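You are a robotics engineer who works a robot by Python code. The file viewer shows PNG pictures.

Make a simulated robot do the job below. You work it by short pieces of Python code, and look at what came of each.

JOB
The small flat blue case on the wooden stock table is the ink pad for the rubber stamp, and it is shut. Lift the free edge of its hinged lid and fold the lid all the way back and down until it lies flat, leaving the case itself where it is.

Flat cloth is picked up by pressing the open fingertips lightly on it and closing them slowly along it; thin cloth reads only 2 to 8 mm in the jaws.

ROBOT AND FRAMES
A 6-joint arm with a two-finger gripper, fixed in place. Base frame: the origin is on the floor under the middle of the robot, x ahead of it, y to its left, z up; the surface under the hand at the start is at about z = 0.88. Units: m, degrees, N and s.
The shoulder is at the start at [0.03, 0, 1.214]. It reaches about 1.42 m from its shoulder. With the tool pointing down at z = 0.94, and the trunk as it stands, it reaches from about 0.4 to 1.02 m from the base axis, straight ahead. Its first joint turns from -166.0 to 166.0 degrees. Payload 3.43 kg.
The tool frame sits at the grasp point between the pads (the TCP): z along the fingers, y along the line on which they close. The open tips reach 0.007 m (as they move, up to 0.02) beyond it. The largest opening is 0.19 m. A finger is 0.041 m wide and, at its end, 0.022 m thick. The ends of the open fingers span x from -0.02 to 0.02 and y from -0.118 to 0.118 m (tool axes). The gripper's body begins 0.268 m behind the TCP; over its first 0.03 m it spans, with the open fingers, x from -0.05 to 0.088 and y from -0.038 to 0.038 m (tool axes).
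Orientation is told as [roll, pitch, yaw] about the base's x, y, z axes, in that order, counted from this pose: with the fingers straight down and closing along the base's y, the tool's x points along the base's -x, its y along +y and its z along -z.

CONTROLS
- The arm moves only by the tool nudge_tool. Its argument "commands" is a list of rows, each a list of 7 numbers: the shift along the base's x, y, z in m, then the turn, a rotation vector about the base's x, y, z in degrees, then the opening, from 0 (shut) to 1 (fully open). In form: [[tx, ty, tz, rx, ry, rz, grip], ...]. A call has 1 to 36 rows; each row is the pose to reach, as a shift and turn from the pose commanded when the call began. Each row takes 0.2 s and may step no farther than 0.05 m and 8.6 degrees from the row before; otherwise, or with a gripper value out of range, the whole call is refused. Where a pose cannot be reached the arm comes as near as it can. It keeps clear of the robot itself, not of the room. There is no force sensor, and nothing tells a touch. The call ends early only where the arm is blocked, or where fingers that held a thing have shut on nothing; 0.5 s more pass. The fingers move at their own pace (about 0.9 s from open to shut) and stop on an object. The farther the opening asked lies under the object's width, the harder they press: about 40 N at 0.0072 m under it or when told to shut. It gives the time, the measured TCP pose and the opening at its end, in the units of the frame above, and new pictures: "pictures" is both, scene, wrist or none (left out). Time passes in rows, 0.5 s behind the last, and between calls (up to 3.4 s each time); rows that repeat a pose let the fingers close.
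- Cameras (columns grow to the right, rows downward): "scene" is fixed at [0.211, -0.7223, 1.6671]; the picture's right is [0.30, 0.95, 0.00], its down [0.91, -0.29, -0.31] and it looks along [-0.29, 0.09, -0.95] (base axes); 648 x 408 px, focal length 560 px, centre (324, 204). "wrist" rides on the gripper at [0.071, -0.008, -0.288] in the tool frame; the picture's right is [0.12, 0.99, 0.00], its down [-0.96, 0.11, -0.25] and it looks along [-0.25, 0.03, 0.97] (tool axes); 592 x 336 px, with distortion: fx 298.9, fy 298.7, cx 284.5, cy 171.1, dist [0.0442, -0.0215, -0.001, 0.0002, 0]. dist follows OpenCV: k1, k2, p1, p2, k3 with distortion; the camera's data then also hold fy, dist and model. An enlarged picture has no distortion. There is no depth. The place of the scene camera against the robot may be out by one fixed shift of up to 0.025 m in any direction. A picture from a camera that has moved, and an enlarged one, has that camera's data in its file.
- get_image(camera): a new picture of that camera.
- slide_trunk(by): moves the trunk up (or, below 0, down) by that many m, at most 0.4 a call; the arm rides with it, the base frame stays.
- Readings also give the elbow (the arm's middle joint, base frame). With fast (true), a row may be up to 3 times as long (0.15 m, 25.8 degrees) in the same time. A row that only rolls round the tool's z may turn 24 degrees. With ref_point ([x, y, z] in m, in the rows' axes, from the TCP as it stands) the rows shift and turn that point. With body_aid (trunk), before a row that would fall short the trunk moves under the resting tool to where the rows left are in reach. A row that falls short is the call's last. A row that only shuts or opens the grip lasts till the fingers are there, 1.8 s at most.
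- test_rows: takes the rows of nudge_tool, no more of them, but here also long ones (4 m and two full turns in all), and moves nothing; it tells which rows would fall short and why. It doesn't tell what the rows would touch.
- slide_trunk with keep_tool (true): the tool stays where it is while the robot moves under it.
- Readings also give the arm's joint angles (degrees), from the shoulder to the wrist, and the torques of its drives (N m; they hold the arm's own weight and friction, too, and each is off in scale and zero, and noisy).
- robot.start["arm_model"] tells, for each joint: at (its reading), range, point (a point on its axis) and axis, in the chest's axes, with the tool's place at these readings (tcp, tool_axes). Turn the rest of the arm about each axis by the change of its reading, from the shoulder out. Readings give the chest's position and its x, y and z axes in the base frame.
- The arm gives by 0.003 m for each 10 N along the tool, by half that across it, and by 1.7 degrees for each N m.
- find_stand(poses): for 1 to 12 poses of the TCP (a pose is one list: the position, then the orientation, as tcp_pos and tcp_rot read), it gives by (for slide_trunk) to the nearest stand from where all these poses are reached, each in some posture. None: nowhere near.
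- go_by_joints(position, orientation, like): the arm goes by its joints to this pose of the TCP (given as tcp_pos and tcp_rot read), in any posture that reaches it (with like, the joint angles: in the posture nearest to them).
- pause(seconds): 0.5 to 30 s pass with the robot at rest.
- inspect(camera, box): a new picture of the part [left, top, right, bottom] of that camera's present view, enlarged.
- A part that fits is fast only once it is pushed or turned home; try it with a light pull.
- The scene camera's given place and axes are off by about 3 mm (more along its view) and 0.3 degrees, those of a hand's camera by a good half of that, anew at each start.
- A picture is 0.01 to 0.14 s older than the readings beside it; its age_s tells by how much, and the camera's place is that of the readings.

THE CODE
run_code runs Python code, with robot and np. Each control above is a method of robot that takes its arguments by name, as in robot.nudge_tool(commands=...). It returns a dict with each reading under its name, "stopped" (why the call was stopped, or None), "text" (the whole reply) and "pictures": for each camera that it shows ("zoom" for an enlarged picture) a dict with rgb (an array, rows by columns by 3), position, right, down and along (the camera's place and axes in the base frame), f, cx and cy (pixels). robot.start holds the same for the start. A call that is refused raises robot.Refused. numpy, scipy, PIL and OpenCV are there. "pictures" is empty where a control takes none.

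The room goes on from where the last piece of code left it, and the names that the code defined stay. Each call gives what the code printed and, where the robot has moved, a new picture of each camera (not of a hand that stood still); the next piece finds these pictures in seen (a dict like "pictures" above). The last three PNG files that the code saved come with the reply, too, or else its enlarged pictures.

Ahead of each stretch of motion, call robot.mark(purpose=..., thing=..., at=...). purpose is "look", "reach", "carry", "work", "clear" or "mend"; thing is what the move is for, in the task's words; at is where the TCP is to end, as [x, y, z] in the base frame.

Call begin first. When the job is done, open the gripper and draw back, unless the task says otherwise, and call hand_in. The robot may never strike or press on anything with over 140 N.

Request:
begin()

```text
The code runs in /workdir/runs/start0.
time: 0.0
tcp_pos: [-0.0395, -0.7356, 1.1358]
tcp_rot: [0.0, 0.1, 0.2]
gripper_width: 0.1901
joint angles: [95.4, 30.4, 0.0, 83.2, 0.0, 66.4, -95.4]
joint torques: [1.58, -51.69, 2.35, -18.41, -0.13, 0.08, 0.3]
elbow: [0.0008, -0.323, 1.6851]
trunk travel left (down, up): [-0.191, 0.249]
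chest position: [-0.0001, -0.0, 1.2133]
chest axes: [[1.0, 0.0004, 0.0], [-0.0004, 1.0, 0.0001], [0.0, -0.0001, 1.0]]
at 0 s; pictures: scene, wrist
```

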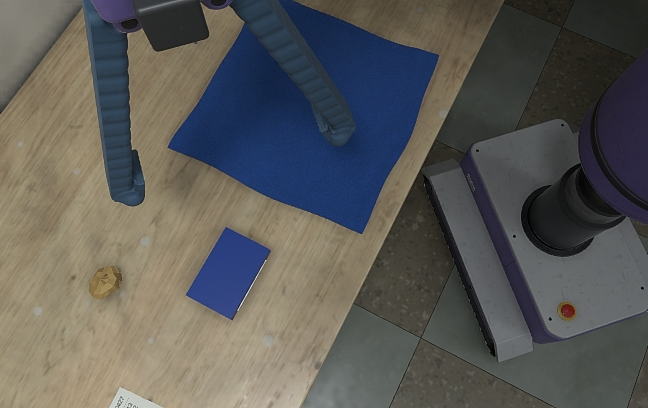

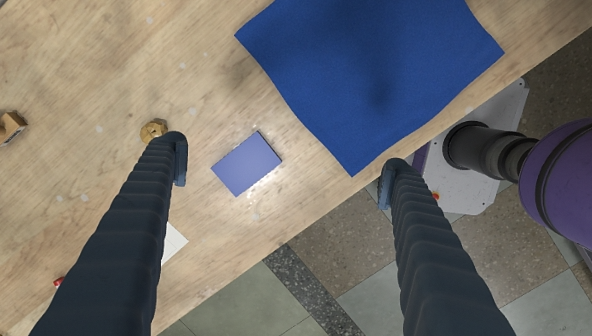

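```python
from PIL import Image
s=robot.start
for k,v in s.items():
    if k not in('pictures',): print(k,v)
for c,p in s['pictures'].items():
    print(c,{k:v for k,v in p.items() if k!='rgb'})
z1=robot.inspect(camera='scene',box=[170,215,290,330])
z2=robot.inspect(camera='wrist',box=[200,120,295,205])
for z in (z1,z2):
    print(z['text']); print({k:(v if k!='rgb' else v.shape) for k,v in z['pictures']['zoom'].items()})
```

```text
stopped None
text time: 0.0
tcp_pos: [-0.0395, -0.7356, 1.1358]
tcp_rot: [0.0, 0.1, 0.2]
gripper_width: 0.1901
joint angles: [95.4, 30.4, 0.0, 83.2, 0.0, 66.4, -95.4]
joint torques: [1.58, -51.69, 2.35, -18.41, -0.13, 0.08, 0.3]
elbow: [0.0008, -0.323, 1.6851]
trunk travel left (down, up): [-0.191, 0.249]
chest position: [-0.0001, -0.0, 1.2133]
chest axes: [[1.0, 0.0004, 0.0], [-0.0004, 1.0, 0.0001], [0.0, -0.0001, 1.0]]
time 0.0
tcp_pos [-0.0395, -0.7356, 1.1358]
tcp_rot [0.0, 0.1, 0.2]
gripper_width 0.1901
joint angles [95.4, 30.4, 0.0, 83.2, 0.0, 66.4, -95.4]
joint torques [1.58, -51.69, 2.35, -18.41, -0.13, 0.08, 0.3]
elbow [0.0008, -0.323, 1.6851]
trunk travel left (down, up) [-0.191, 0.249]
chest position [-0.0001, -0.0, 1.2133]
chest axes [[1.0, 0.0004, 0.0], [-0.0004, 1.0, 0.0001], [0.0, -0.0001, 1.0]]
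arm_model {'at': [95.4, 30.35, 0.0, 83.21, 0.0, 66.43, -95.42], 'range': [[-164.0, 164.0], [-84.0, 118.0], [0.0, 0.0], [2.0, 147.0], [-164.0, 164.0], [-115.0, 115.0], [-172.0, 172.0]], 'point': [[0.03, 0.0001, -0.1765], [0.03, 0.0001, 0.0015], [0.0219, -0.0859, 0.1491], [-0.0007, -0.3252, 0.4707], [-0.0143, -0.4687, 0.4569], [-0.0395, -0.7356, 0.34], [-0.0395, -0.7356, 0.27]], 'axis': [[0.0, -0.0001, -1.0], [0.9956, -0.094, 0.0], [0.0, 0.0, 0.0], [0.9956, -0.094, 0.0], [-0.0862, -0.9126, -0.3997], [0.9956, -0.094, 0.0], [0.0, -0.0001, -1.0]], 'slides': [False, False, False, False, False, False, False], 'tcp': [-0.0395, -0.7356, -0.075], 'tool_axes': [[-1.0, -0.0005, 0.0], [-0.0005, 1.0, -0.0001], [0.0, -0.0001, -1.0]]}
scene {'position': array([ 0.211 , -0.7223,  1.6671]), 'right': array([0.3037, 0.9528, 0.    ]), 'down': array([ 0.9072, -0.2892, -0.3054]), 'along': array([-0.291 ,  0.0928, -0.9522]), 'f': 560.5, 'cx': 324.0, 'cy': 204.0, 'age_s': 0.063}
wrist {'position': array([-0.1104, -0.7445,  1.4243]), 'right': array([-0.1195,  0.9929,  0.    ]), 'down': array([0.9617, 0.1158, 0.2487]), 'along': array([ 0.2469,  0.0298, -0.9686]), 'f': 298.9, 'cx': 284.5, 'cy': 171.1, 'fy': 298.7, 'dist': array([ 0.0442, -0.0215, -0.001 ,  0.0002,  0.    ]), 'model': 'radial', 'age_s': 0.034}
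3.55 times; it has an f, cx and cy of its own
{'position': array([ 0.211 , -0.7223,  1.6671]), 'right': array([0.3037, 0.9528, 0.    ]), 'down': array([ 0.9072, -0.2892, -0.3054]), 'along': array([-0.291 ,  0.0928, -0.9522]), 'f': 1988.5, 'cx': 657.5, 'cy': -39.0, 'age_s': 0.063, 'rgb': (408, 648, 3)}
3.94 times; it has an f, cx and cy of its own
{'position': array([-0.1104, -0.7445,  1.4243]), 'right': array([-0.1195,  0.9929,  0.    ]), 'down': array([0.9617, 0.1158, 0.2487]), 'along': array([ 0.2469,  0.0298, -0.9686]), 'f': 1177.1, 'cx': 441.0, 'cy': 200.8, 'age_s': 0.034, 'rgb': (335, 592, 3)}
at 0 s; pictures: 002_zoom.png, 003_zoom.png
```

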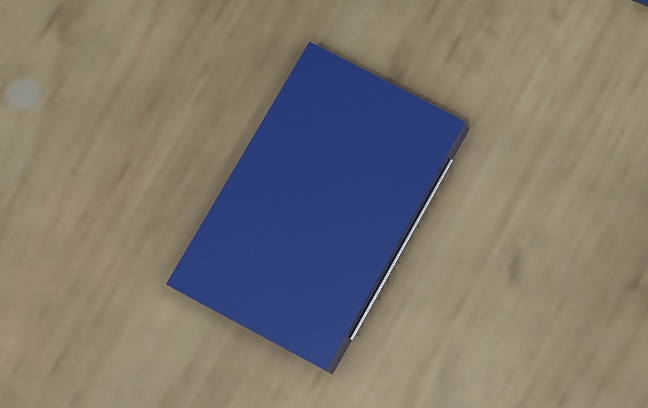

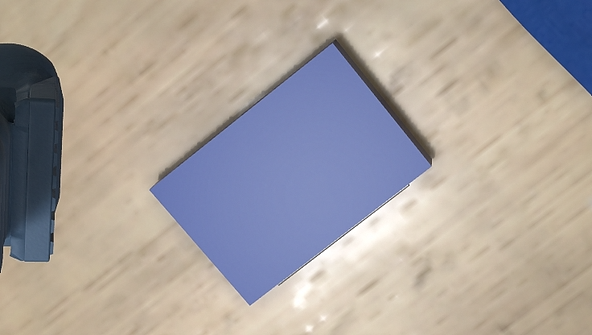

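```python
import cv2
def zoom(cam,box,name=None,up=1):
    z=robot.inspect(camera=cam,box=box)['pictures']['zoom']
    if name:
        im=Image.fromarray(z['rgb'])
        if up!=1: im=im.resize((im.width*up,im.height*up),Image.BICUBIC)
        im.save(name)
    return z
za=zoom('scene',[180,222,288,290],'a.png',2)
zb=zoom('scene',[175,260,283,328],'b.png',2)
zc=zoom('wrist',[195,125,300,201],'c.png',2)
for z in (za,zb,zc): print({k:(v if k!='rgb' else v.shape) for k,v in z.items()})
```

```text
{'position': array([ 0.211 , -0.7223,  1.6671]), 'right': array([0.3037, 0.9528, 0.    ]), 'down': array([ 0.9072, -0.2892, -0.3054]), 'along': array([-0.291 ,  0.0928, -0.9522]), 'f': 3362.9, 'cx': 864.0, 'cy': -108.0, 'age_s': 0.063, 'rgb': (408, 648, 3)}
{'position': array([ 0.211 , -0.7223,  1.6671]), 'right': array([0.3037, 0.9528, 0.    ]), 'down': array([ 0.9072, -0.2892, -0.3054]), 'along': array([-0.291 ,  0.0928, -0.9522]), 'f': 3362.9, 'cx': 894.0, 'cy': -336.0, 'age_s': 0.063, 'rgb': (408, 648, 3)}
{'position': array([-0.1104, -0.7445,  1.4243]), 'right': array([-0.1195,  0.9929,  0.    ]), 'down': array([0.9617, 0.1158, 0.2487]), 'along': array([ 0.2469,  0.0298, -0.9686]), 'f': 1317.2, 'cx': 458.1, 'cy': 202.7, 'age_s': 0.034, 'rgb': (335, 592, 3)}
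at 0 s; pictures: a.png, b.png, c.png
```

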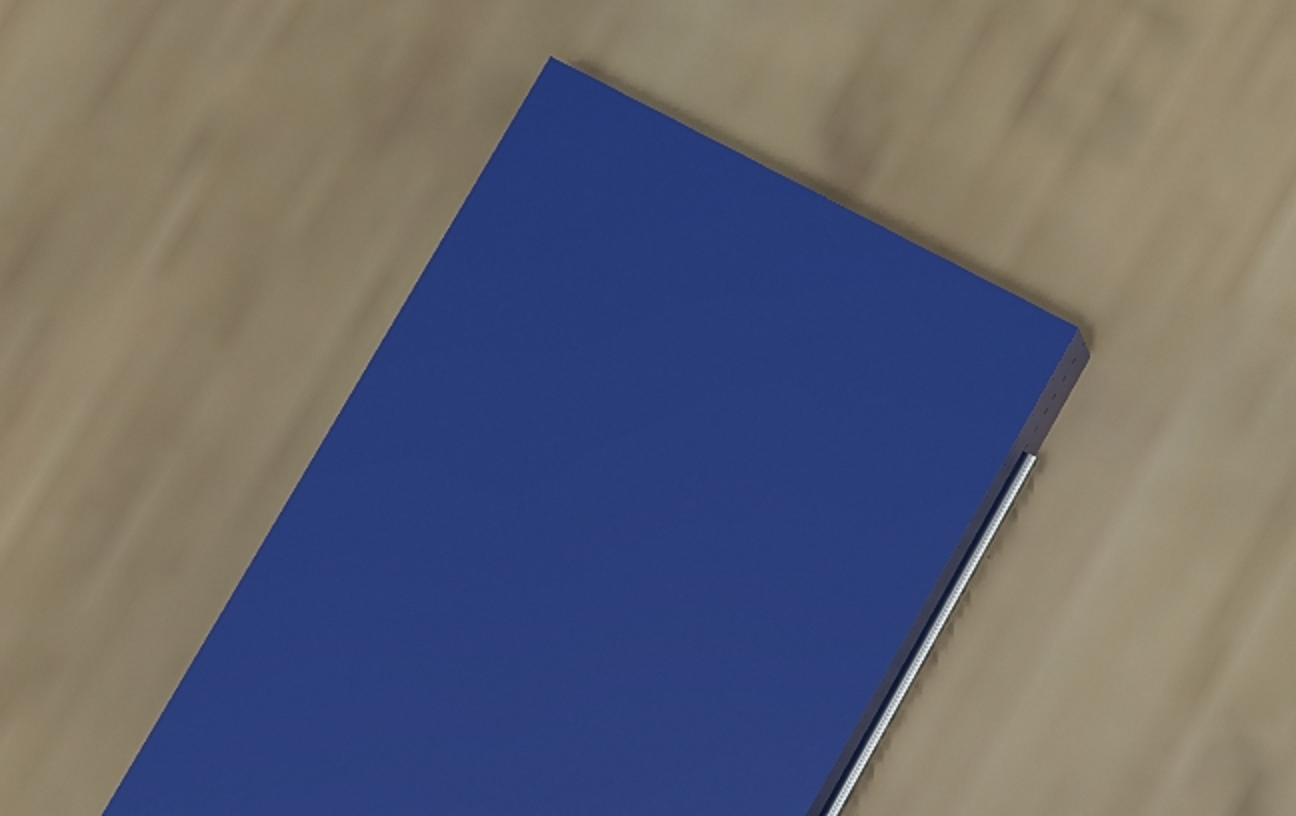

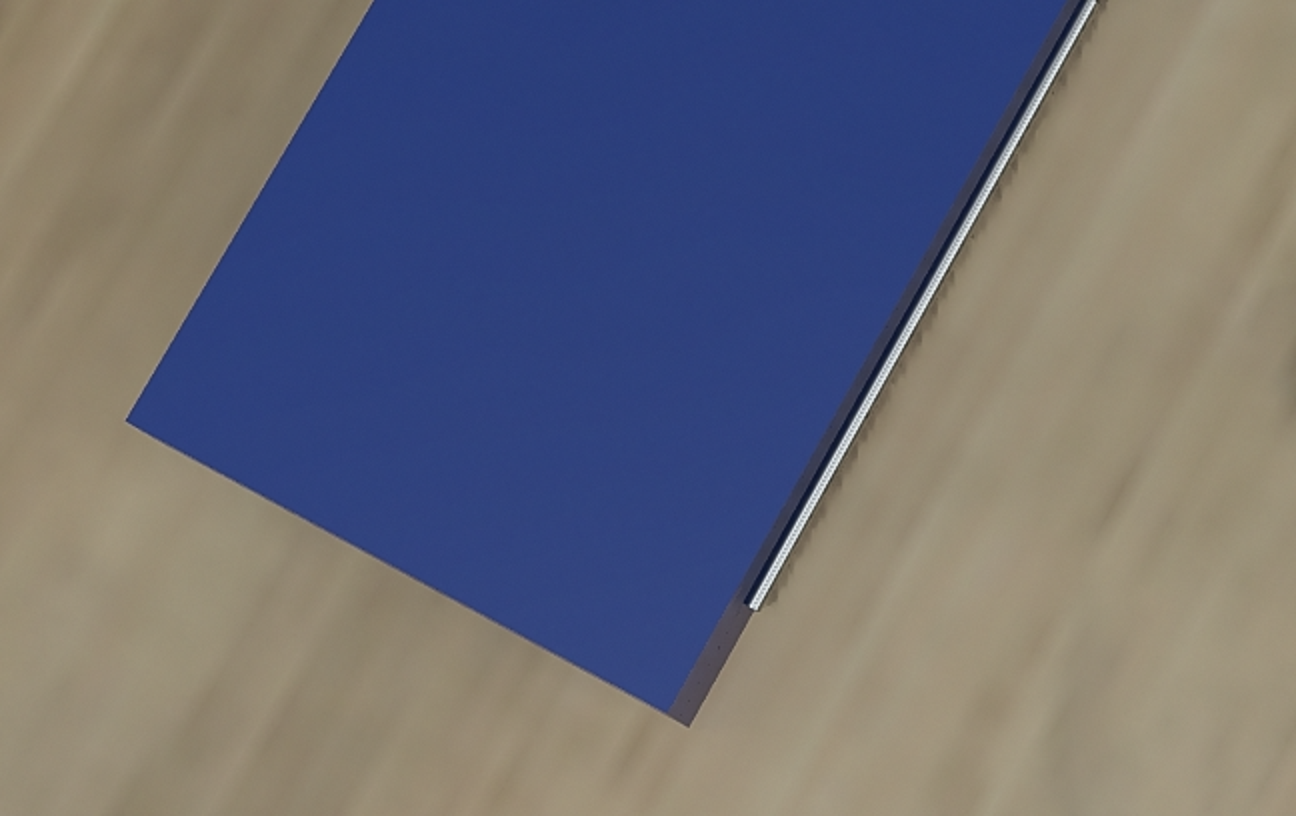

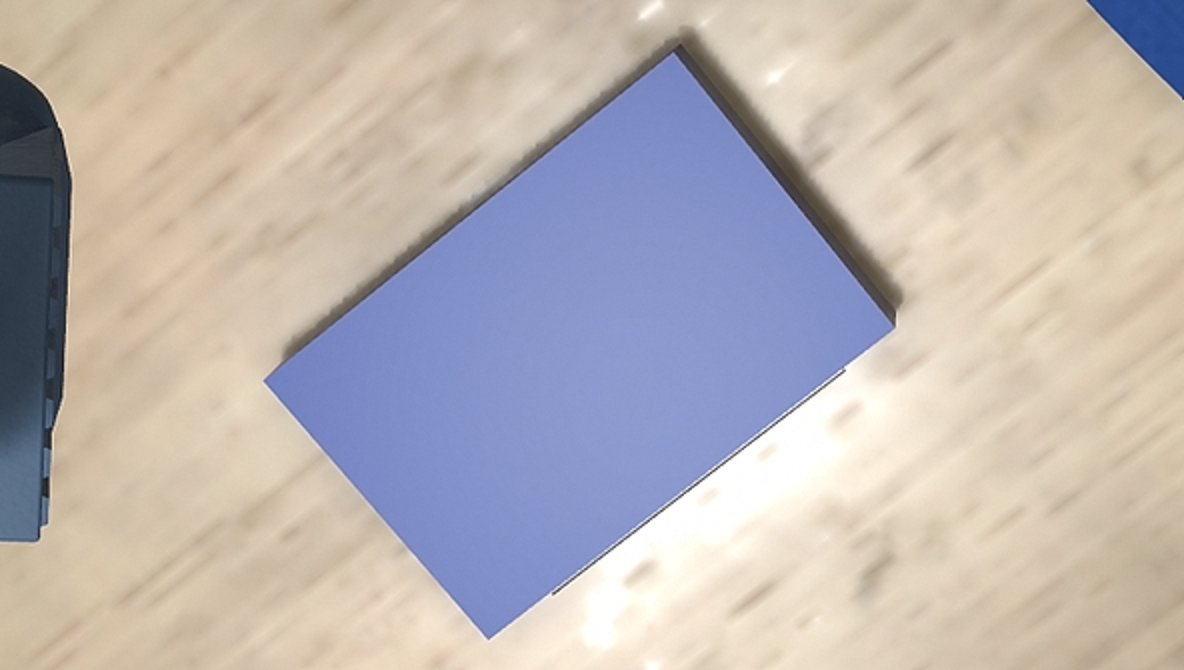

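```python
def ray(p,u,v):
    d=p['along']+p['right']*(u-p['cx'])/p['f']+p['down']*(v-p['cy'])/p.get('fy',p['f'])
    return np.array(p['position']),d/np.linalg.norm(d)
def atz(p,u,v,z):
    o,d=ray(p,u,v); return o+d*(z-o[2])/d[2]
def tri(rs):
    A=np.zeros((3,3));b=np.zeros(3)
    for o,d in rs:
        M=np.eye(3)-np.outer(d,d);A+=M;b+=M@o
    x=np.linalg.solve(A,b)
    return x,[np.linalg.norm(np.cross(x-o,d)) for o,d in rs]
def proj(p,X):
    d=np.array(X)-p['position']; z=d@p['along']
    return np.array([p['cx']+p['f']*(d@p['right'])/z,p['cy']+p.get('fy',p['f'])*(d@p['down'])/z])
np.set_printoptions(precision=4,suppress=True)
S={'A':(za,551,57),'B':(za,1077,326),'C':(zb,668,713),'D':(zb,126,420)}
W={'A':(zc,674,51),'B':(zc,895,327),'C':(zc,489,639),'D':(zc,264,381)}
P={}
for k in S:
    r=[ray(q[k][0],q[k][1]/2,q[k][2]/2) for q in (S,W)]
    P[k],e=tri(r);print(k,P[k],e)
for a,b in ('AB','BC','CD','DA'): print(a,b,np.linalg.norm(P[a]-P[b]),np.degrees(np.arctan2(*(P[b]-P[a])[[1,0]])))
for z in (0.88,0.89,0.9):
  for q in (S,W):
    Q={k:atz(q[k][0],q[k][1]/2,q[k][2]/2,z) for k in q}
    print(z,Q,[round(np.linalg.norm(Q[a]-Q[b]),4) for a,b in ('AB','BC','CD','DA')])
# bottom corners
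for k,(u,v) in {'B':(1090,355),'C':(689,727)}.items():
    t=atz(S[k][0],S[k][1]/2,S[k][2]/2,0.895)
    for h in (0.012,0.016,0.02,0.024): print(k,h,proj(S[k][0],t-[0,0,h])*2,(u,v))
z4=zoom('scene',[80,130,188,215],'a.png',2)
z5=zoom('scene',[280,85,388,153],'b.png',2)
z6=zoom('wrist',[350,140,455,220],'c.png',2)
```

```text
A [-0.0403 -0.7894  0.8784] [np.float64(0.0029264017782748815), np.float64(0.0029264017782748776)]
B [ 0.0118 -0.7374  0.8814] [np.float64(0.0031596167993020504), np.float64(0.003159616799301902)]
C [ 0.0913 -0.8166  0.8815] [np.float64(0.002732374646655978), np.float64(0.0027323746466562117)]
D [ 0.0395 -0.8687  0.8803] [np.float64(0.0024927579329108852), np.float64(0.0024927579329109277)]
A B 0.07366443017665772 44.93144950385676
B C 0.11218553080588642 -44.89058252411836
C D 0.07346739110867234 -134.86800795524726
D A 0.11245986926286552 135.18268945200896
0.88 {'A': array([-0.0398, -0.7922,  0.88  ]), 'B': array([ 0.0117, -0.7406,  0.88  ]), 'C': array([ 0.091 , -0.8195,  0.88  ]), 'D': array([ 0.0391, -0.8713,  0.88  ])} [np.float64(0.0729), np.float64(0.1119), np.float64(0.0733), np.float64(0.1117)]
0.88 {'A': array([-0.0406, -0.7864,  0.88  ]), 'B': array([ 0.0119, -0.7343,  0.88  ]), 'C': array([ 0.0918, -0.814 ,  0.88  ]), 'D': array([ 0.0396, -0.8662,  0.88  ])} [np.float64(0.0739), np.float64(0.1129), np.float64(0.0738), np.float64(0.1132)]
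0.89 {'A': array([-0.0366, -0.7913,  0.89  ]), 'B': array([ 0.0143, -0.7404,  0.89  ]), 'C': array([ 0.0925, -0.8183,  0.89  ]), 'D': array([ 0.0413, -0.8694,  0.89  ])} [np.float64(0.072), np.float64(0.1104), np.float64(0.0723), np.float64(0.1103)]
0.89 {'A': array([-0.0419, -0.7856,  0.89  ]), 'B': array([ 0.0096, -0.7344,  0.89  ]), 'C': array([ 0.088 , -0.8128,  0.89  ]), 'D': array([ 0.0369, -0.864 ,  0.89  ])} [np.float64(0.0726), np.float64(0.1108), np.float64(0.0724), np.float64(0.1111)]
0.9 {'A': array([-0.0334, -0.7904,  0.9   ]), 'B': array([ 0.0168, -0.7401,  0.9   ]), 'C': array([ 0.094 , -0.8171,  0.9   ]), 'D': array([ 0.0435, -0.8675,  0.9   ])} [np.float64(0.0711), np.float64(0.109), np.float64(0.0714), np.float64(0.1089)]
0.9 {'A': array([-0.0432, -0.7848,  0.9   ]), 'B': array([ 0.0074, -0.7346,  0.9   ]), 'C': array([ 0.0843, -0.8115,  0.9   ]), 'D': array([ 0.0341, -0.8617,  0.9   ])} [np.float64(0.0712), np.float64(0.1088), np.float64(0.071), np.float64(0.109)]
B 0.012 [1086.4872  348.8034] (1090, 355)
B 0.016 [1089.5201  356.3316] (1090, 355)
B 0.02 [1092.5244  363.789 ] (1090, 355)
B 0.024 [1095.5005  371.1764] (1090, 355)
C 0.012 [684.7098 724.1958] (689, 727)
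C 0.016 [690.1262 727.9317] (689, 727)
C 0.02 [695.4897 731.6311] (689, 727)
C 0.024 [700.8011 735.2945] (689, 727)
at 0 s; pictures: a.png, b.png, c.png
```

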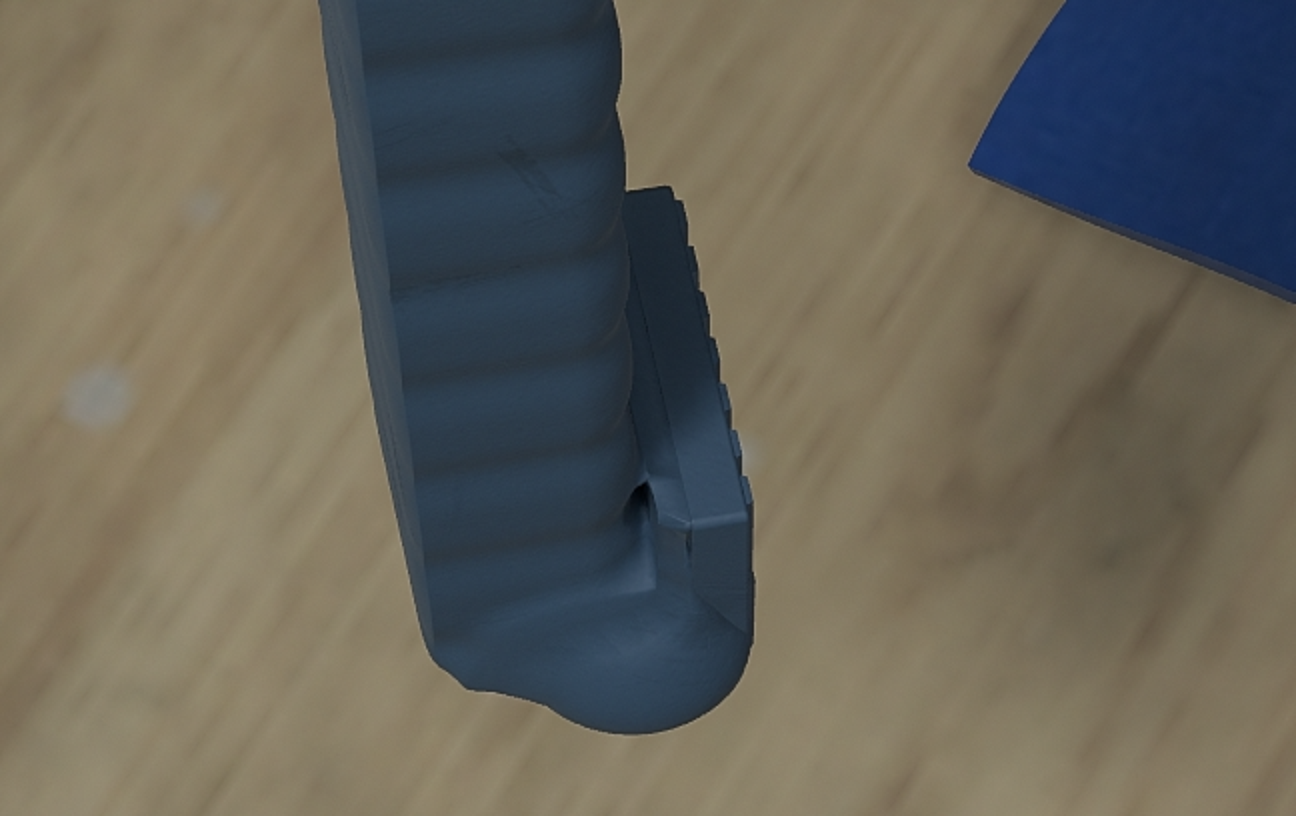

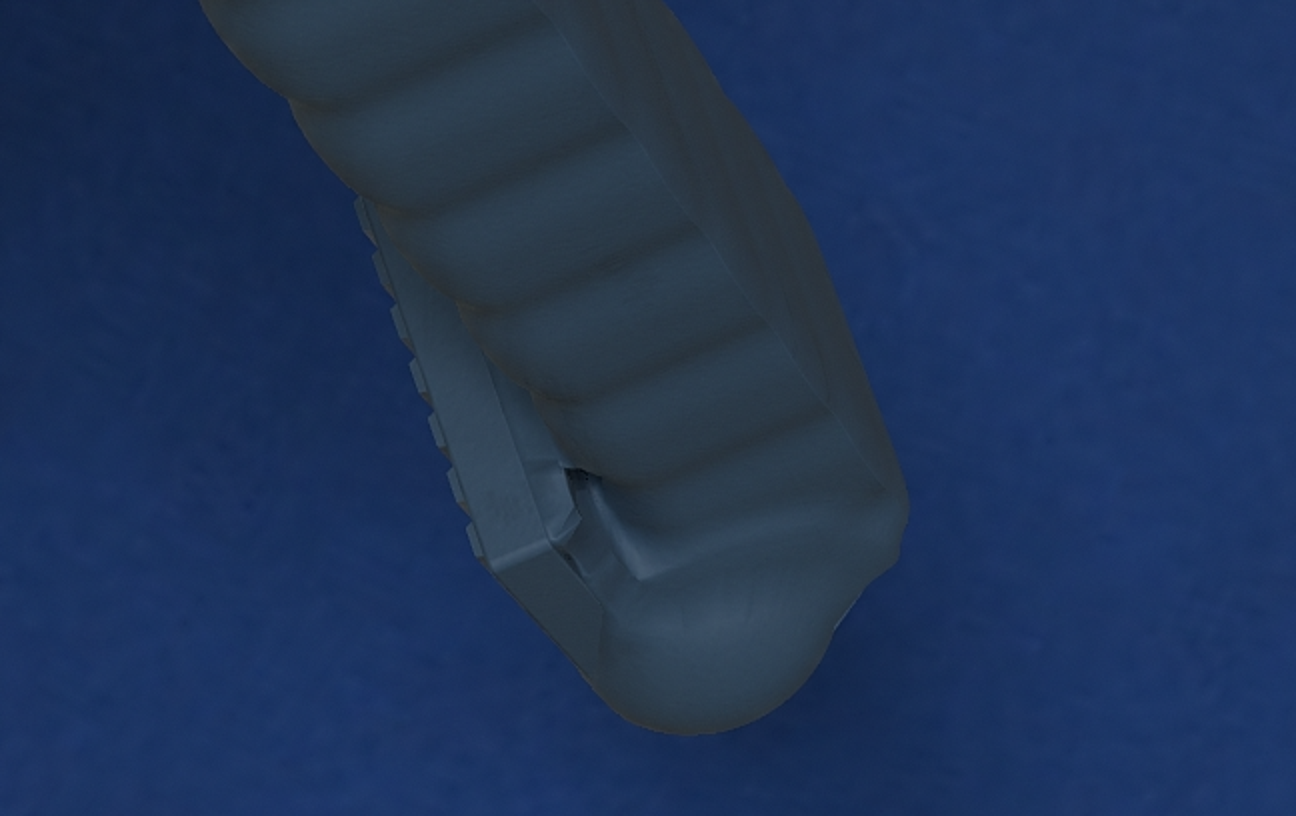

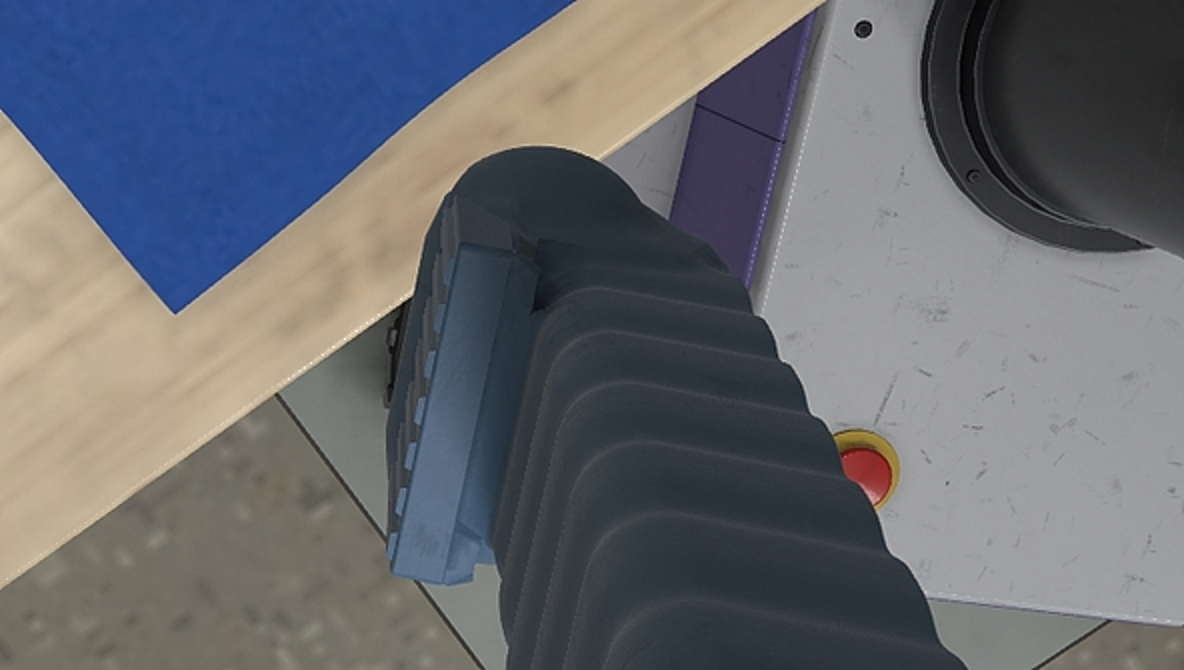

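```python
z7=zoom('wrist',[125,125,224,192],'a.png',2)
z8=zoom('wrist',[225,122,300,170],'b.png',2)
z9=zoom('scene',[60,0,380,215],'c.png',2)
for z in (z4,z5,z6,z7,z8,z9): print(z['f'],z['cx'],z['cy'],z['rgb'].shape)
```

```text
2690.3 1236.0 355.2 (408, 648, 3)
3362.9 264.0 714.0 (408, 648, 3)
1253.4 -194.3 129.8 (335, 592, 3)
1497.1 842.3 229.9 (335, 592, 3)
2084.1 448.9 342.0 (335, 592, 3)
1063.6 521.4 387.1 (408, 648, 3)
at 0 s; pictures: a.png, b.png, c.png
```

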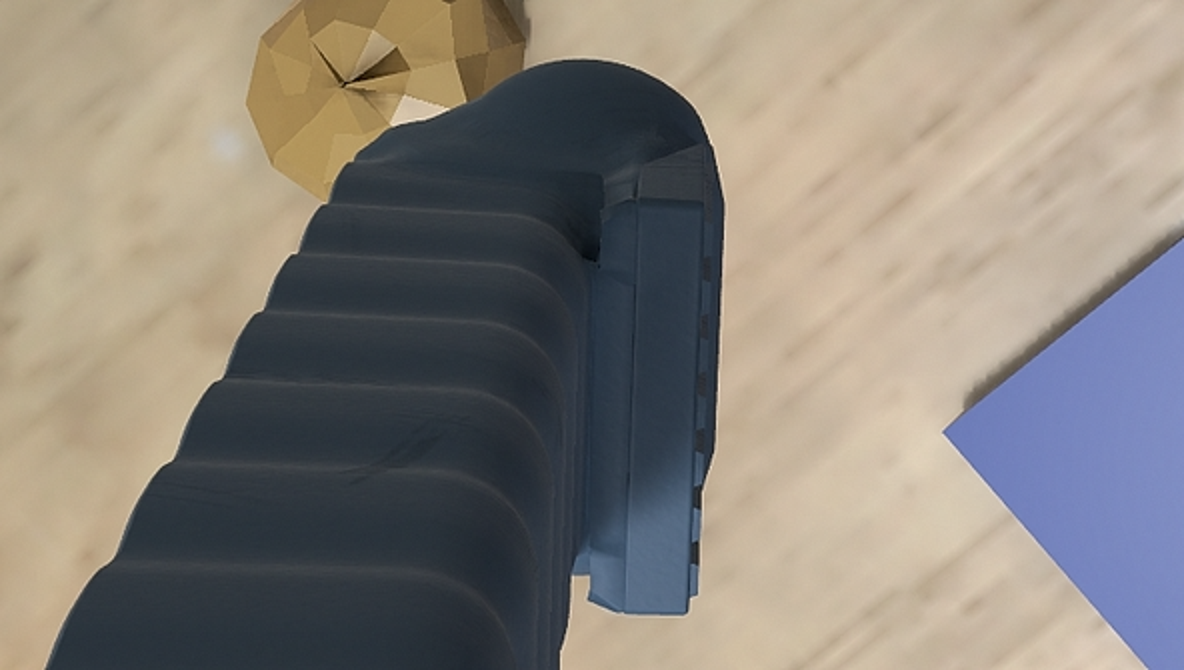

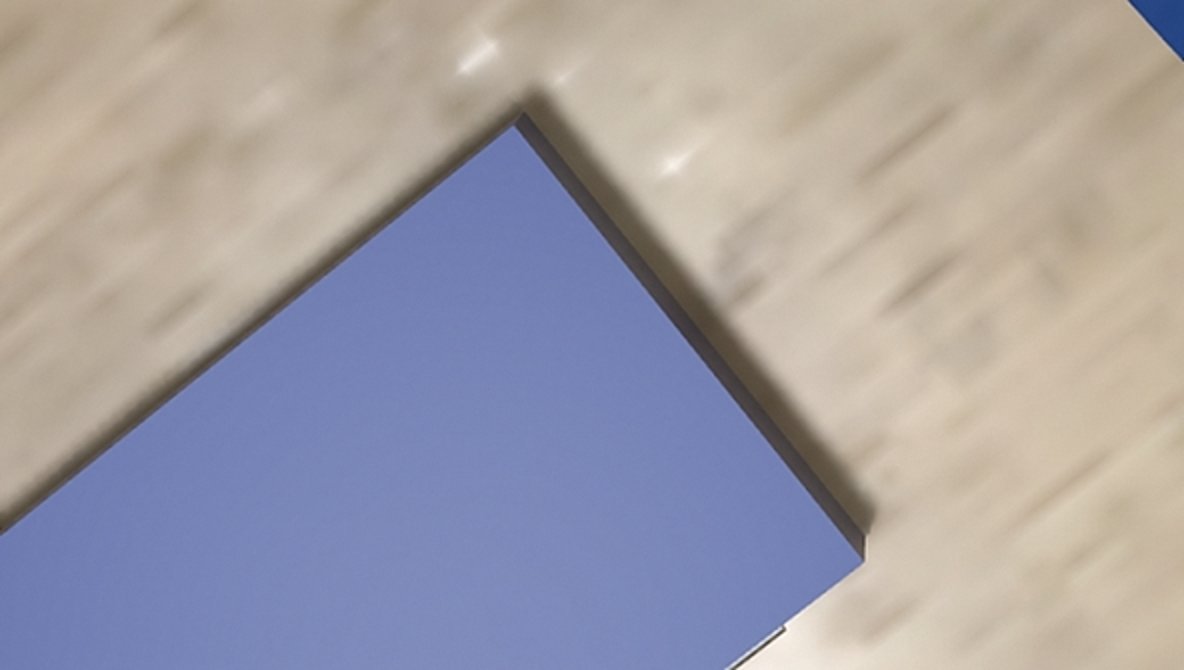

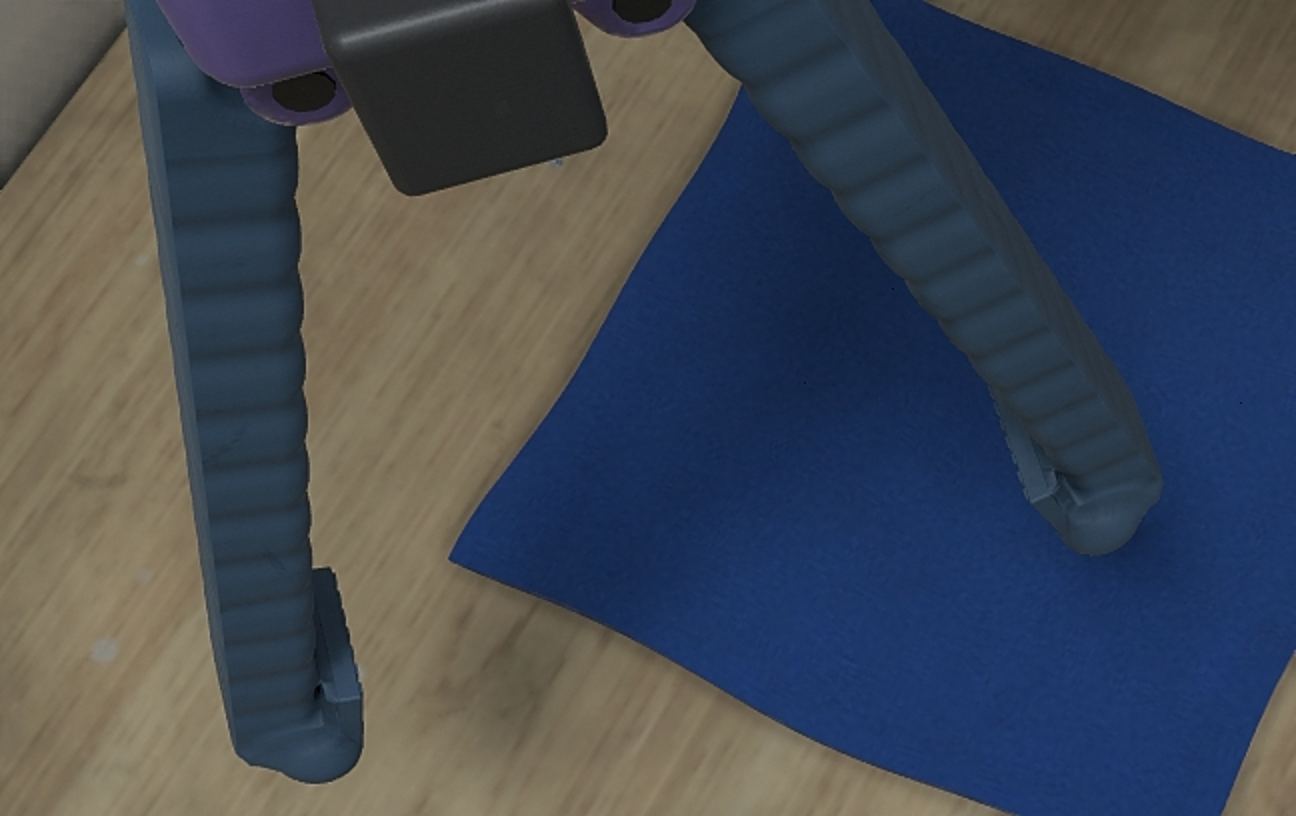

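```python
from scipy.spatial.transform import Rotation as Rot
R0=np.array([[-1,0,0],[0,1,0],[0,0,-1.]])
def toolR(rpy): return Rot.from_euler('xyz',rpy,degrees=True).as_matrix()@R0
T0=np.array(s['tcp_pos']);RT=toolR(s['tcp_rot'])
def tray(p,u,v,T=T0,R=RT):
    o,d=ray(p,u/2,v/2); return R.T@(o-T),R.T@d
def show(p,pts,zs=(-0.04,-0.02,0,0.007)):
    for n,(u,v) in pts.items():
        o,d=tray(p,u,v)
        print(n,[ (1000*(o+d*(z-o[2])/d[2])).round(1).tolist() for z in zs])
print('wrist L');show(z7,{'pad+x':(702,202),'pad-x':(688,613),'pad+x back':(637,198),'pad far':(710,145),'dome top':(590,59),'dome L':(480,97),'inner':(723,210),'inner2':(714,455),'outer':(355,160)})
print('wrist R');show(z6,{'pad+x':(460,245),'pad-x':(392,575),'pad far':(452,192),'dome top':(540,146),'inner':(415,270),'inner2':(386,440),'outer':(728,270)})
print('scene L');show(z4,{'pad-x':(746,514),'pad+x':(670,186),'pad-x back':(692,523),'pad far':(750,636),'dome':(635,734),'outer':(432,655)})
print('scene R');show(z5,{'pad-x':(494,566),'pad+x':(364,200),'pad far':(596,685),'dome':(700,736),'outer':(908,520)})
```

```text
wrist L
pad+x [[20.2, -85.6, -40.0], [16.1, -91.8, -20.0], [12.0, -98.0, 0.0], [10.6, -100.2, 7.0]]
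pad-x [[-16.1, -85.6, -40.0], [-23.1, -91.8, -20.0], [-30.2, -98.0, 0.0], [-32.6, -100.2, 7.0]]
pad+x back [[20.0, -91.1, -40.0], [15.8, -97.7, -20.0], [11.7, -104.3, 0.0], [10.2, -106.6, 7.0]]
pad far [[25.1, -85.1, -40.0], [21.4, -91.3, -20.0], [17.7, -97.4, 0.0], [16.4, -99.6, 7.0]]
dome top [[31.2, -95.3, -40.0], [27.9, -102.2, -20.0], [24.7, -109.2, -0.0], [23.5, -111.6, 7.0]]
dome L [[26.9, -104.3, -40.0], [23.4, -112.0, -20.0], [19.8, -119.7, 0.0], [18.5, -122.3, 7.0]]
inner [[19.8, -83.9, -40.0], [15.6, -89.9, -20.0], [11.4, -96.0, 0.0], [10.0, -98.1, 7.0]]
inner2 [[-1.6, -83.9, -40.0], [-7.5, -89.9, -20.0], [-13.4, -96.0, 0.0], [-15.4, -98.1, 7.0]]
outer [[20.4, -114.5, -40.0], [16.3, -123.1, -20.0], [12.2, -131.6, 0.0], [10.8, -134.6, 7.0]]
wrist R
pad+x [[19.2, 84.7, -40.0], [15.0, 92.2, -20.0], [10.8, 99.8, 0.0], [9.4, 102.4, 7.0]]
pad-x [[-17.0, 84.8, -40.0], [-24.1, 92.3, -20.0], [-31.3, 99.8, 0.0], [-33.7, 102.5, 7.0]]
pad far [[24.6, 82.8, -40.0], [20.8, 90.2, -20.0], [17.1, 97.5, 0.0], [15.7, 100.1, 7.0]]
dome top [[30.3, 90.7, -40.0], [27.0, 98.7, -20.0], [23.7, 106.7, 0.0], [22.5, 109.5, 7.0]]
inner [[16.1, 80.7, -40.0], [11.6, 87.9, -20.0], [7.2, 95.1, 0.0], [5.6, 97.6, 7.0]]
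inner2 [[-2.3, 81.3, -40.0], [-8.2, 88.5, -20.0], [-14.2, 95.7, 0.0], [-16.2, 98.3, 7.0]]
outer [[19.8, 112.5, -40.0], [15.7, 122.3, -20.0], [11.5, 132.0, 0.0], [10.1, 135.4, 7.0]]
scene L
pad-x [[-30.0, -92.4, -40.0], [-21.1, -96.7, -20.0], [-12.1, -101.0, 0.0], [-9.0, -102.4, 7.0]]
pad+x [[6.1, -92.2, -40.0], [16.5, -96.4, -20.0], [26.9, -100.7, 0.0], [30.6, -102.2, 7.0]]
pad-x back [[-29.3, -97.6, -40.0], [-20.4, -102.1, -20.0], [-11.4, -106.6, 0.0], [-8.3, -108.1, 7.0]]
pad far [[-42.4, -94.7, -40.0], [-34.0, -99.1, -20.0], [-25.5, -103.4, 0.0], [-22.6, -105.0, 7.0]]
dome [[-48.7, -107.3, -40.0], [-40.5, -112.2, -20.0], [-32.4, -117.1, 0.0], [-29.5, -118.8, 7.0]]
outer [[-34.9, -124.3, -40.0], [-26.2, -129.8, -20.0], [-17.4, -135.4, 0.0], [-14.4, -137.3, 7.0]]
scene R
pad-x [[-30.7, 80.5, -40.0], [-21.8, 83.3, -20.0], [-12.9, 86.0, 0.0], [-9.8, 87.0, 7.0]]
pad+x [[3.6, 80.4, -40.0], [13.9, 83.1, -20.0], [24.2, 85.9, 0.0], [27.8, 86.9, 7.0]]
pad far [[-43.1, 85.0, -40.0], [-34.7, 88.0, -20.0], [-26.3, 91.0, 0.0], [-23.3, 92.0, 7.0]]
dome [[-49.8, 91.5, -40.0], [-41.7, 94.8, -20.0], [-33.5, 98.0, 0.0], [-30.7, 99.1, 7.0]]
outer [[-37.1, 113.3, -40.0], [-28.4, 117.4, -20.0], [-19.8, 121.5, 0.0], [-16.7, 123.0, 7.0]]
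at 0 s; pictures: none, as the robot has not moved
```

```python
from scipy.spatial.transform import Slerp
cmdP=T0.copy(); cmdR=Rot.from_euler('xyz',[0,0.05,0.1],degrees=True)
def mkrows(poses):
    return [list(map(float,list(np.array(p)-cmdP)+list((r*cmdR.inv()).as_rotvec(degrees=True))+[g])) for p,r,g in poses]
def run(poses,**kw):
    global cmdP,cmdR
    r=robot.nudge_tool(commands=mkrows(poses),**kw)
    cmdP=np.array(poses[-1][0]);cmdR=poses[-1][1]
    print(r['text']); print('cmd',cmdP,cmdR.as_euler('xyz',degrees=True))
    return r
yaw=45.0
def frame(yaw):
    a=np.radians(yaw);return np.array([np.cos(a),np.sin(a),0]),np.array([-np.sin(a),np.cos(a),0])
n,h=frame(yaw);Z=np.array([0,0,1.])
def ori(al): return Rot.from_euler('xyz',[0,al,yaw],degrees=True)
ztop=0.898
Q={k:atz(W[k][0],W[k][1]/2,W[k][2]/2,ztop) for k in W}
free=(Q['A']+Q['D'])/2; hinge=(Q['B']+Q['C'])/2+n*0.001-Z*0.0075
ct=np.array([0.018,0,0.0055])
for a0 in (-20,-25,-30):
    c0=free+n*0.010-Z*0.002
    G=c0-ori(a0).apply(R0@ct)
    poses=[(G+ori(a0).apply(Z)*0.05,ori(a0),0.7),(G,ori(a0),0.7)]
    for th in range(10,111,10):
        r=Rot.from_rotvec(h*np.radians(th))
        poses.append((hinge+r.apply(G-hinge),ori(a0+th),0.58))
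    print(a0,G,robot.test_rows(commands=mkrows(poses))['text'])
```

```text
-20 [ 0.0136 -0.8059  0.9073] every row is in reach
-25 [ 0.0128 -0.8066  0.9086] every row is in reach
-30 [ 0.012  -0.8074  0.9098] every row is in reach
at 0 s; pictures: scene, wrist
```

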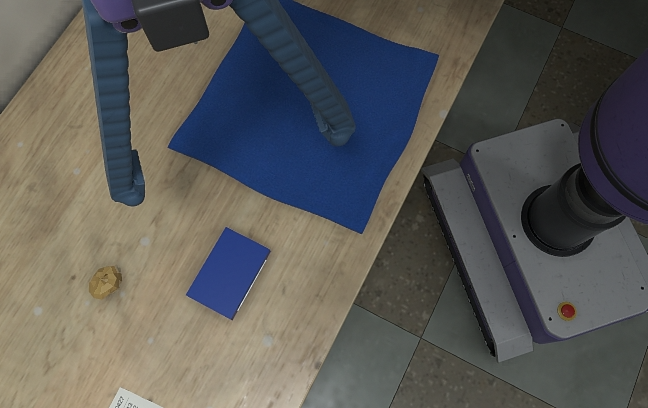

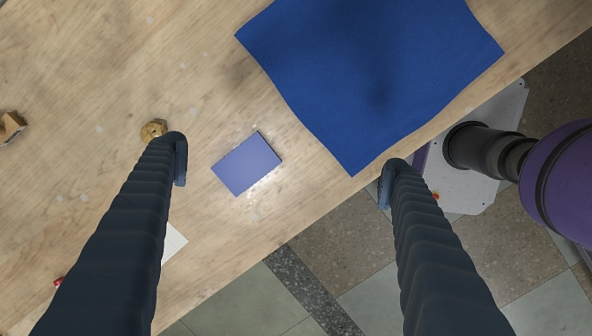

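```python
def mosaic(cam,nx=4,ny=4):
    Wd,Ht=(648,408) if cam=='scene' else (592,336)
    return [zoom(cam,[int(i*Wd/nx),int(j*Ht/ny),int((i+1)*Wd/nx),int((j+1)*Ht/ny)]) for i in range(nx) for j in range(ny)]
mw0=mosaic('wrist');ms0=mosaic('scene')
a0=-25
c0=free+n*0.010-Z*0.002
G=c0-ori(a0).apply(R0@ct)
pre=G+Z*0.035
def ease(t): return 0.5-0.5*np.cos(np.pi*t)
def line(p1,r1,g0,g1,N):
    sl=Slerp([0,1],Rot.concatenate([cmdR,r1]))
    return [(cmdP+(p1-cmdP)*ease(i/N),sl(ease(i/N)),g0+(g1-g0)*ease(i/N)) for i in range(1,N+1)]
gO=0.130/0.19
robot.mark(purpose='reach',thing='lid of the ink pad',at=G.tolist())
r1=run(line(pre,ori(a0),1,gO,11),pictures='both')
for c in ('scene','wrist'):
    im=Image.fromarray(r1['pictures'][c]['rgb']);im.resize((im.width*2,im.height*2),Image.BICUBIC).save(c+'.png')
```

```text
time: 3.3
tcp_pos: [0.0147, -0.8096, 0.9443]
tcp_rot: [0.0, -24.9, 44.9]
gripper_width: 0.1309
joint angles: [98.5, 62.4, 0.0, 49.1, 14.6, 89.1, -146.3]
joint torques: [2.66, -73.17, 1.8, -18.06, 0.17, 1.15, 0.51]
elbow: [-0.0498, -0.5207, 1.4397]
joints allow a turn about the tool's z of: [310.0, -20.0]
trunk travel left (down, up): [-0.191, 0.249]
chest position: [-0.0002, -0.0001, 1.2133]
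chest axes: [[1.0, 0.0003, 0.0001], [-0.0003, 1.0, 0.0002], [-0.0001, -0.0002, 1.0]]
cmd [ 0.0128 -0.8066  0.9436] [  0. -25.  45.]
at 3 s; pictures: scene, wrist, scene.png, wrist.png
```

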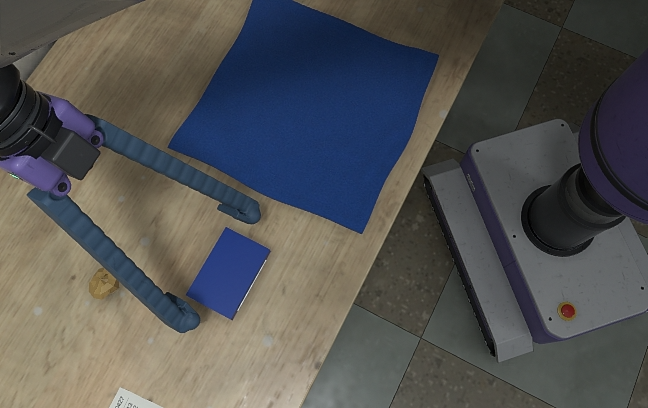

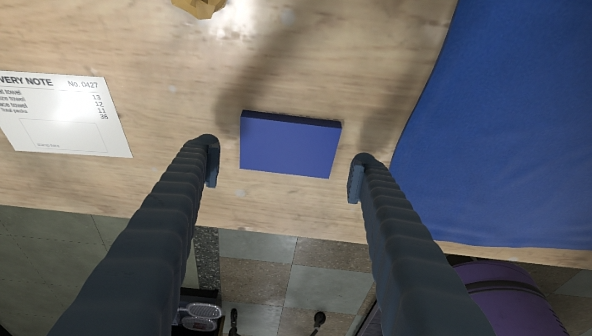

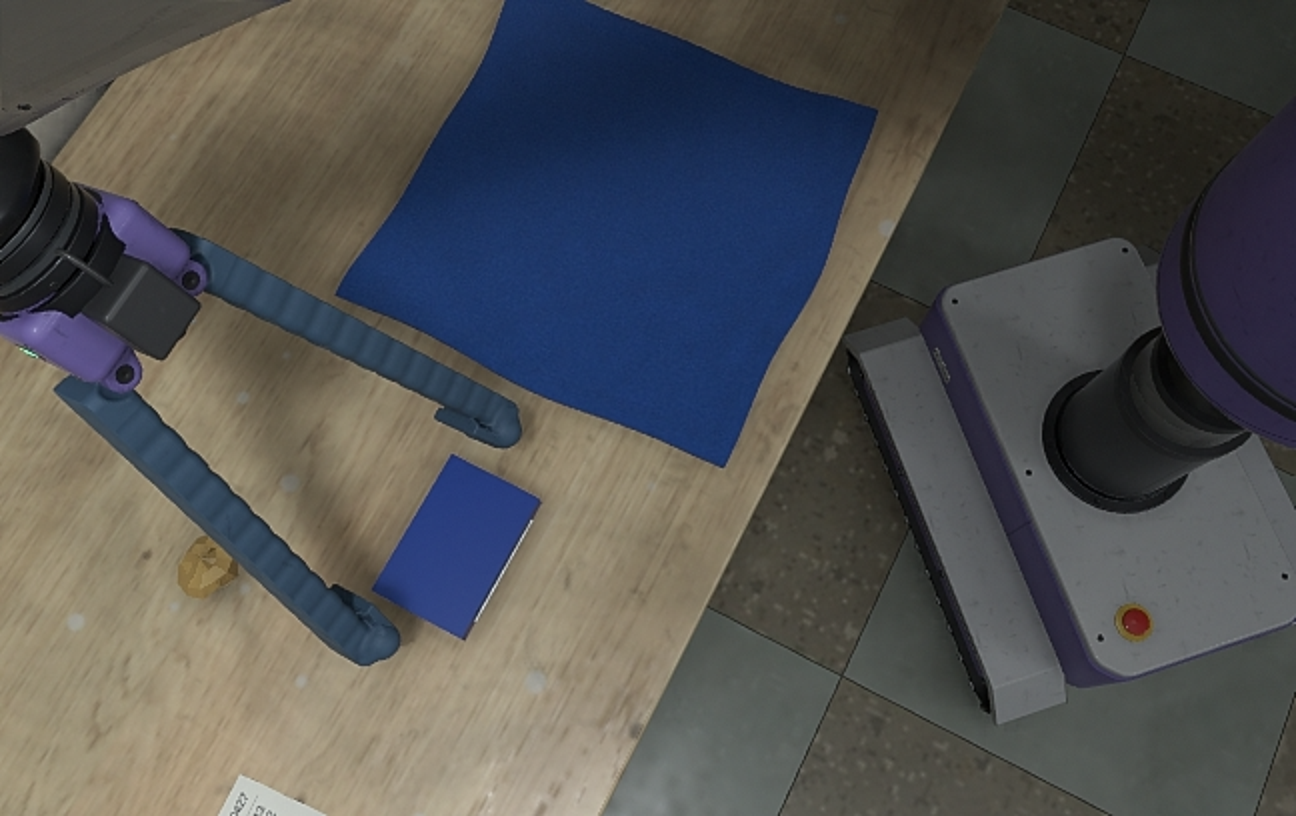

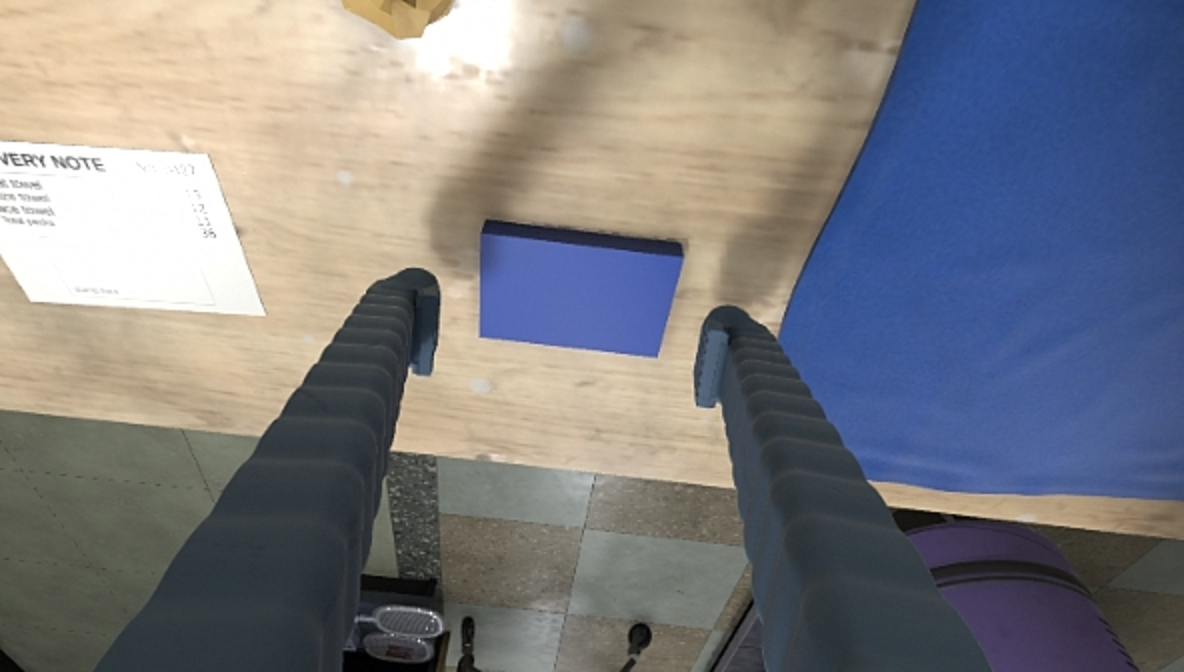

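```python
w1a=zoom('wrist',[190,100,350,191],'a.png',2)
w1b=zoom('wrist',[180,100,286,195],'b.png',2)
w1c=zoom('wrist',[300,112,406,207],'c.png',2)
mw1=mosaic('wrist')
for z in (w1a,w1b,w1c): print({k:(v if k!='rgb' else v.shape) for k,v in z.items()})
```

```text
{'position': array([-0.1104, -0.9456,  1.1765]), 'right': array([-0.7777,  0.6264, -0.0511]), 'down': array([0.4615, 0.6245, 0.63  ]), 'along': array([ 0.4267,  0.4665, -0.7749]), 'f': 1101.5, 'cx': 348.9, 'cy': 261.2, 'age_s': 0.035, 'rgb': (335, 592, 3)}
{'position': array([-0.1104, -0.9456,  1.1765]), 'right': array([-0.7777,  0.6264, -0.0511]), 'down': array([0.4615, 0.6245, 0.63  ]), 'along': array([ 0.4267,  0.4665, -0.7749]), 'f': 1054.7, 'cx': 476.7, 'cy': 250.1, 'age_s': 0.035, 'rgb': (335, 592, 3)}
{'position': array([-0.1104, -0.9456,  1.1765]), 'right': array([-0.7777,  0.6264, -0.0511]), 'down': array([0.4615, 0.6245, 0.63  ]), 'along': array([ 0.4267,  0.4665, -0.7749]), 'f': 1053.8, 'cx': 56.0, 'cy': 207.9, 'age_s': 0.035, 'rgb': (335, 592, 3)}
at 3 s; pictures: a.png, b.png, c.png
```

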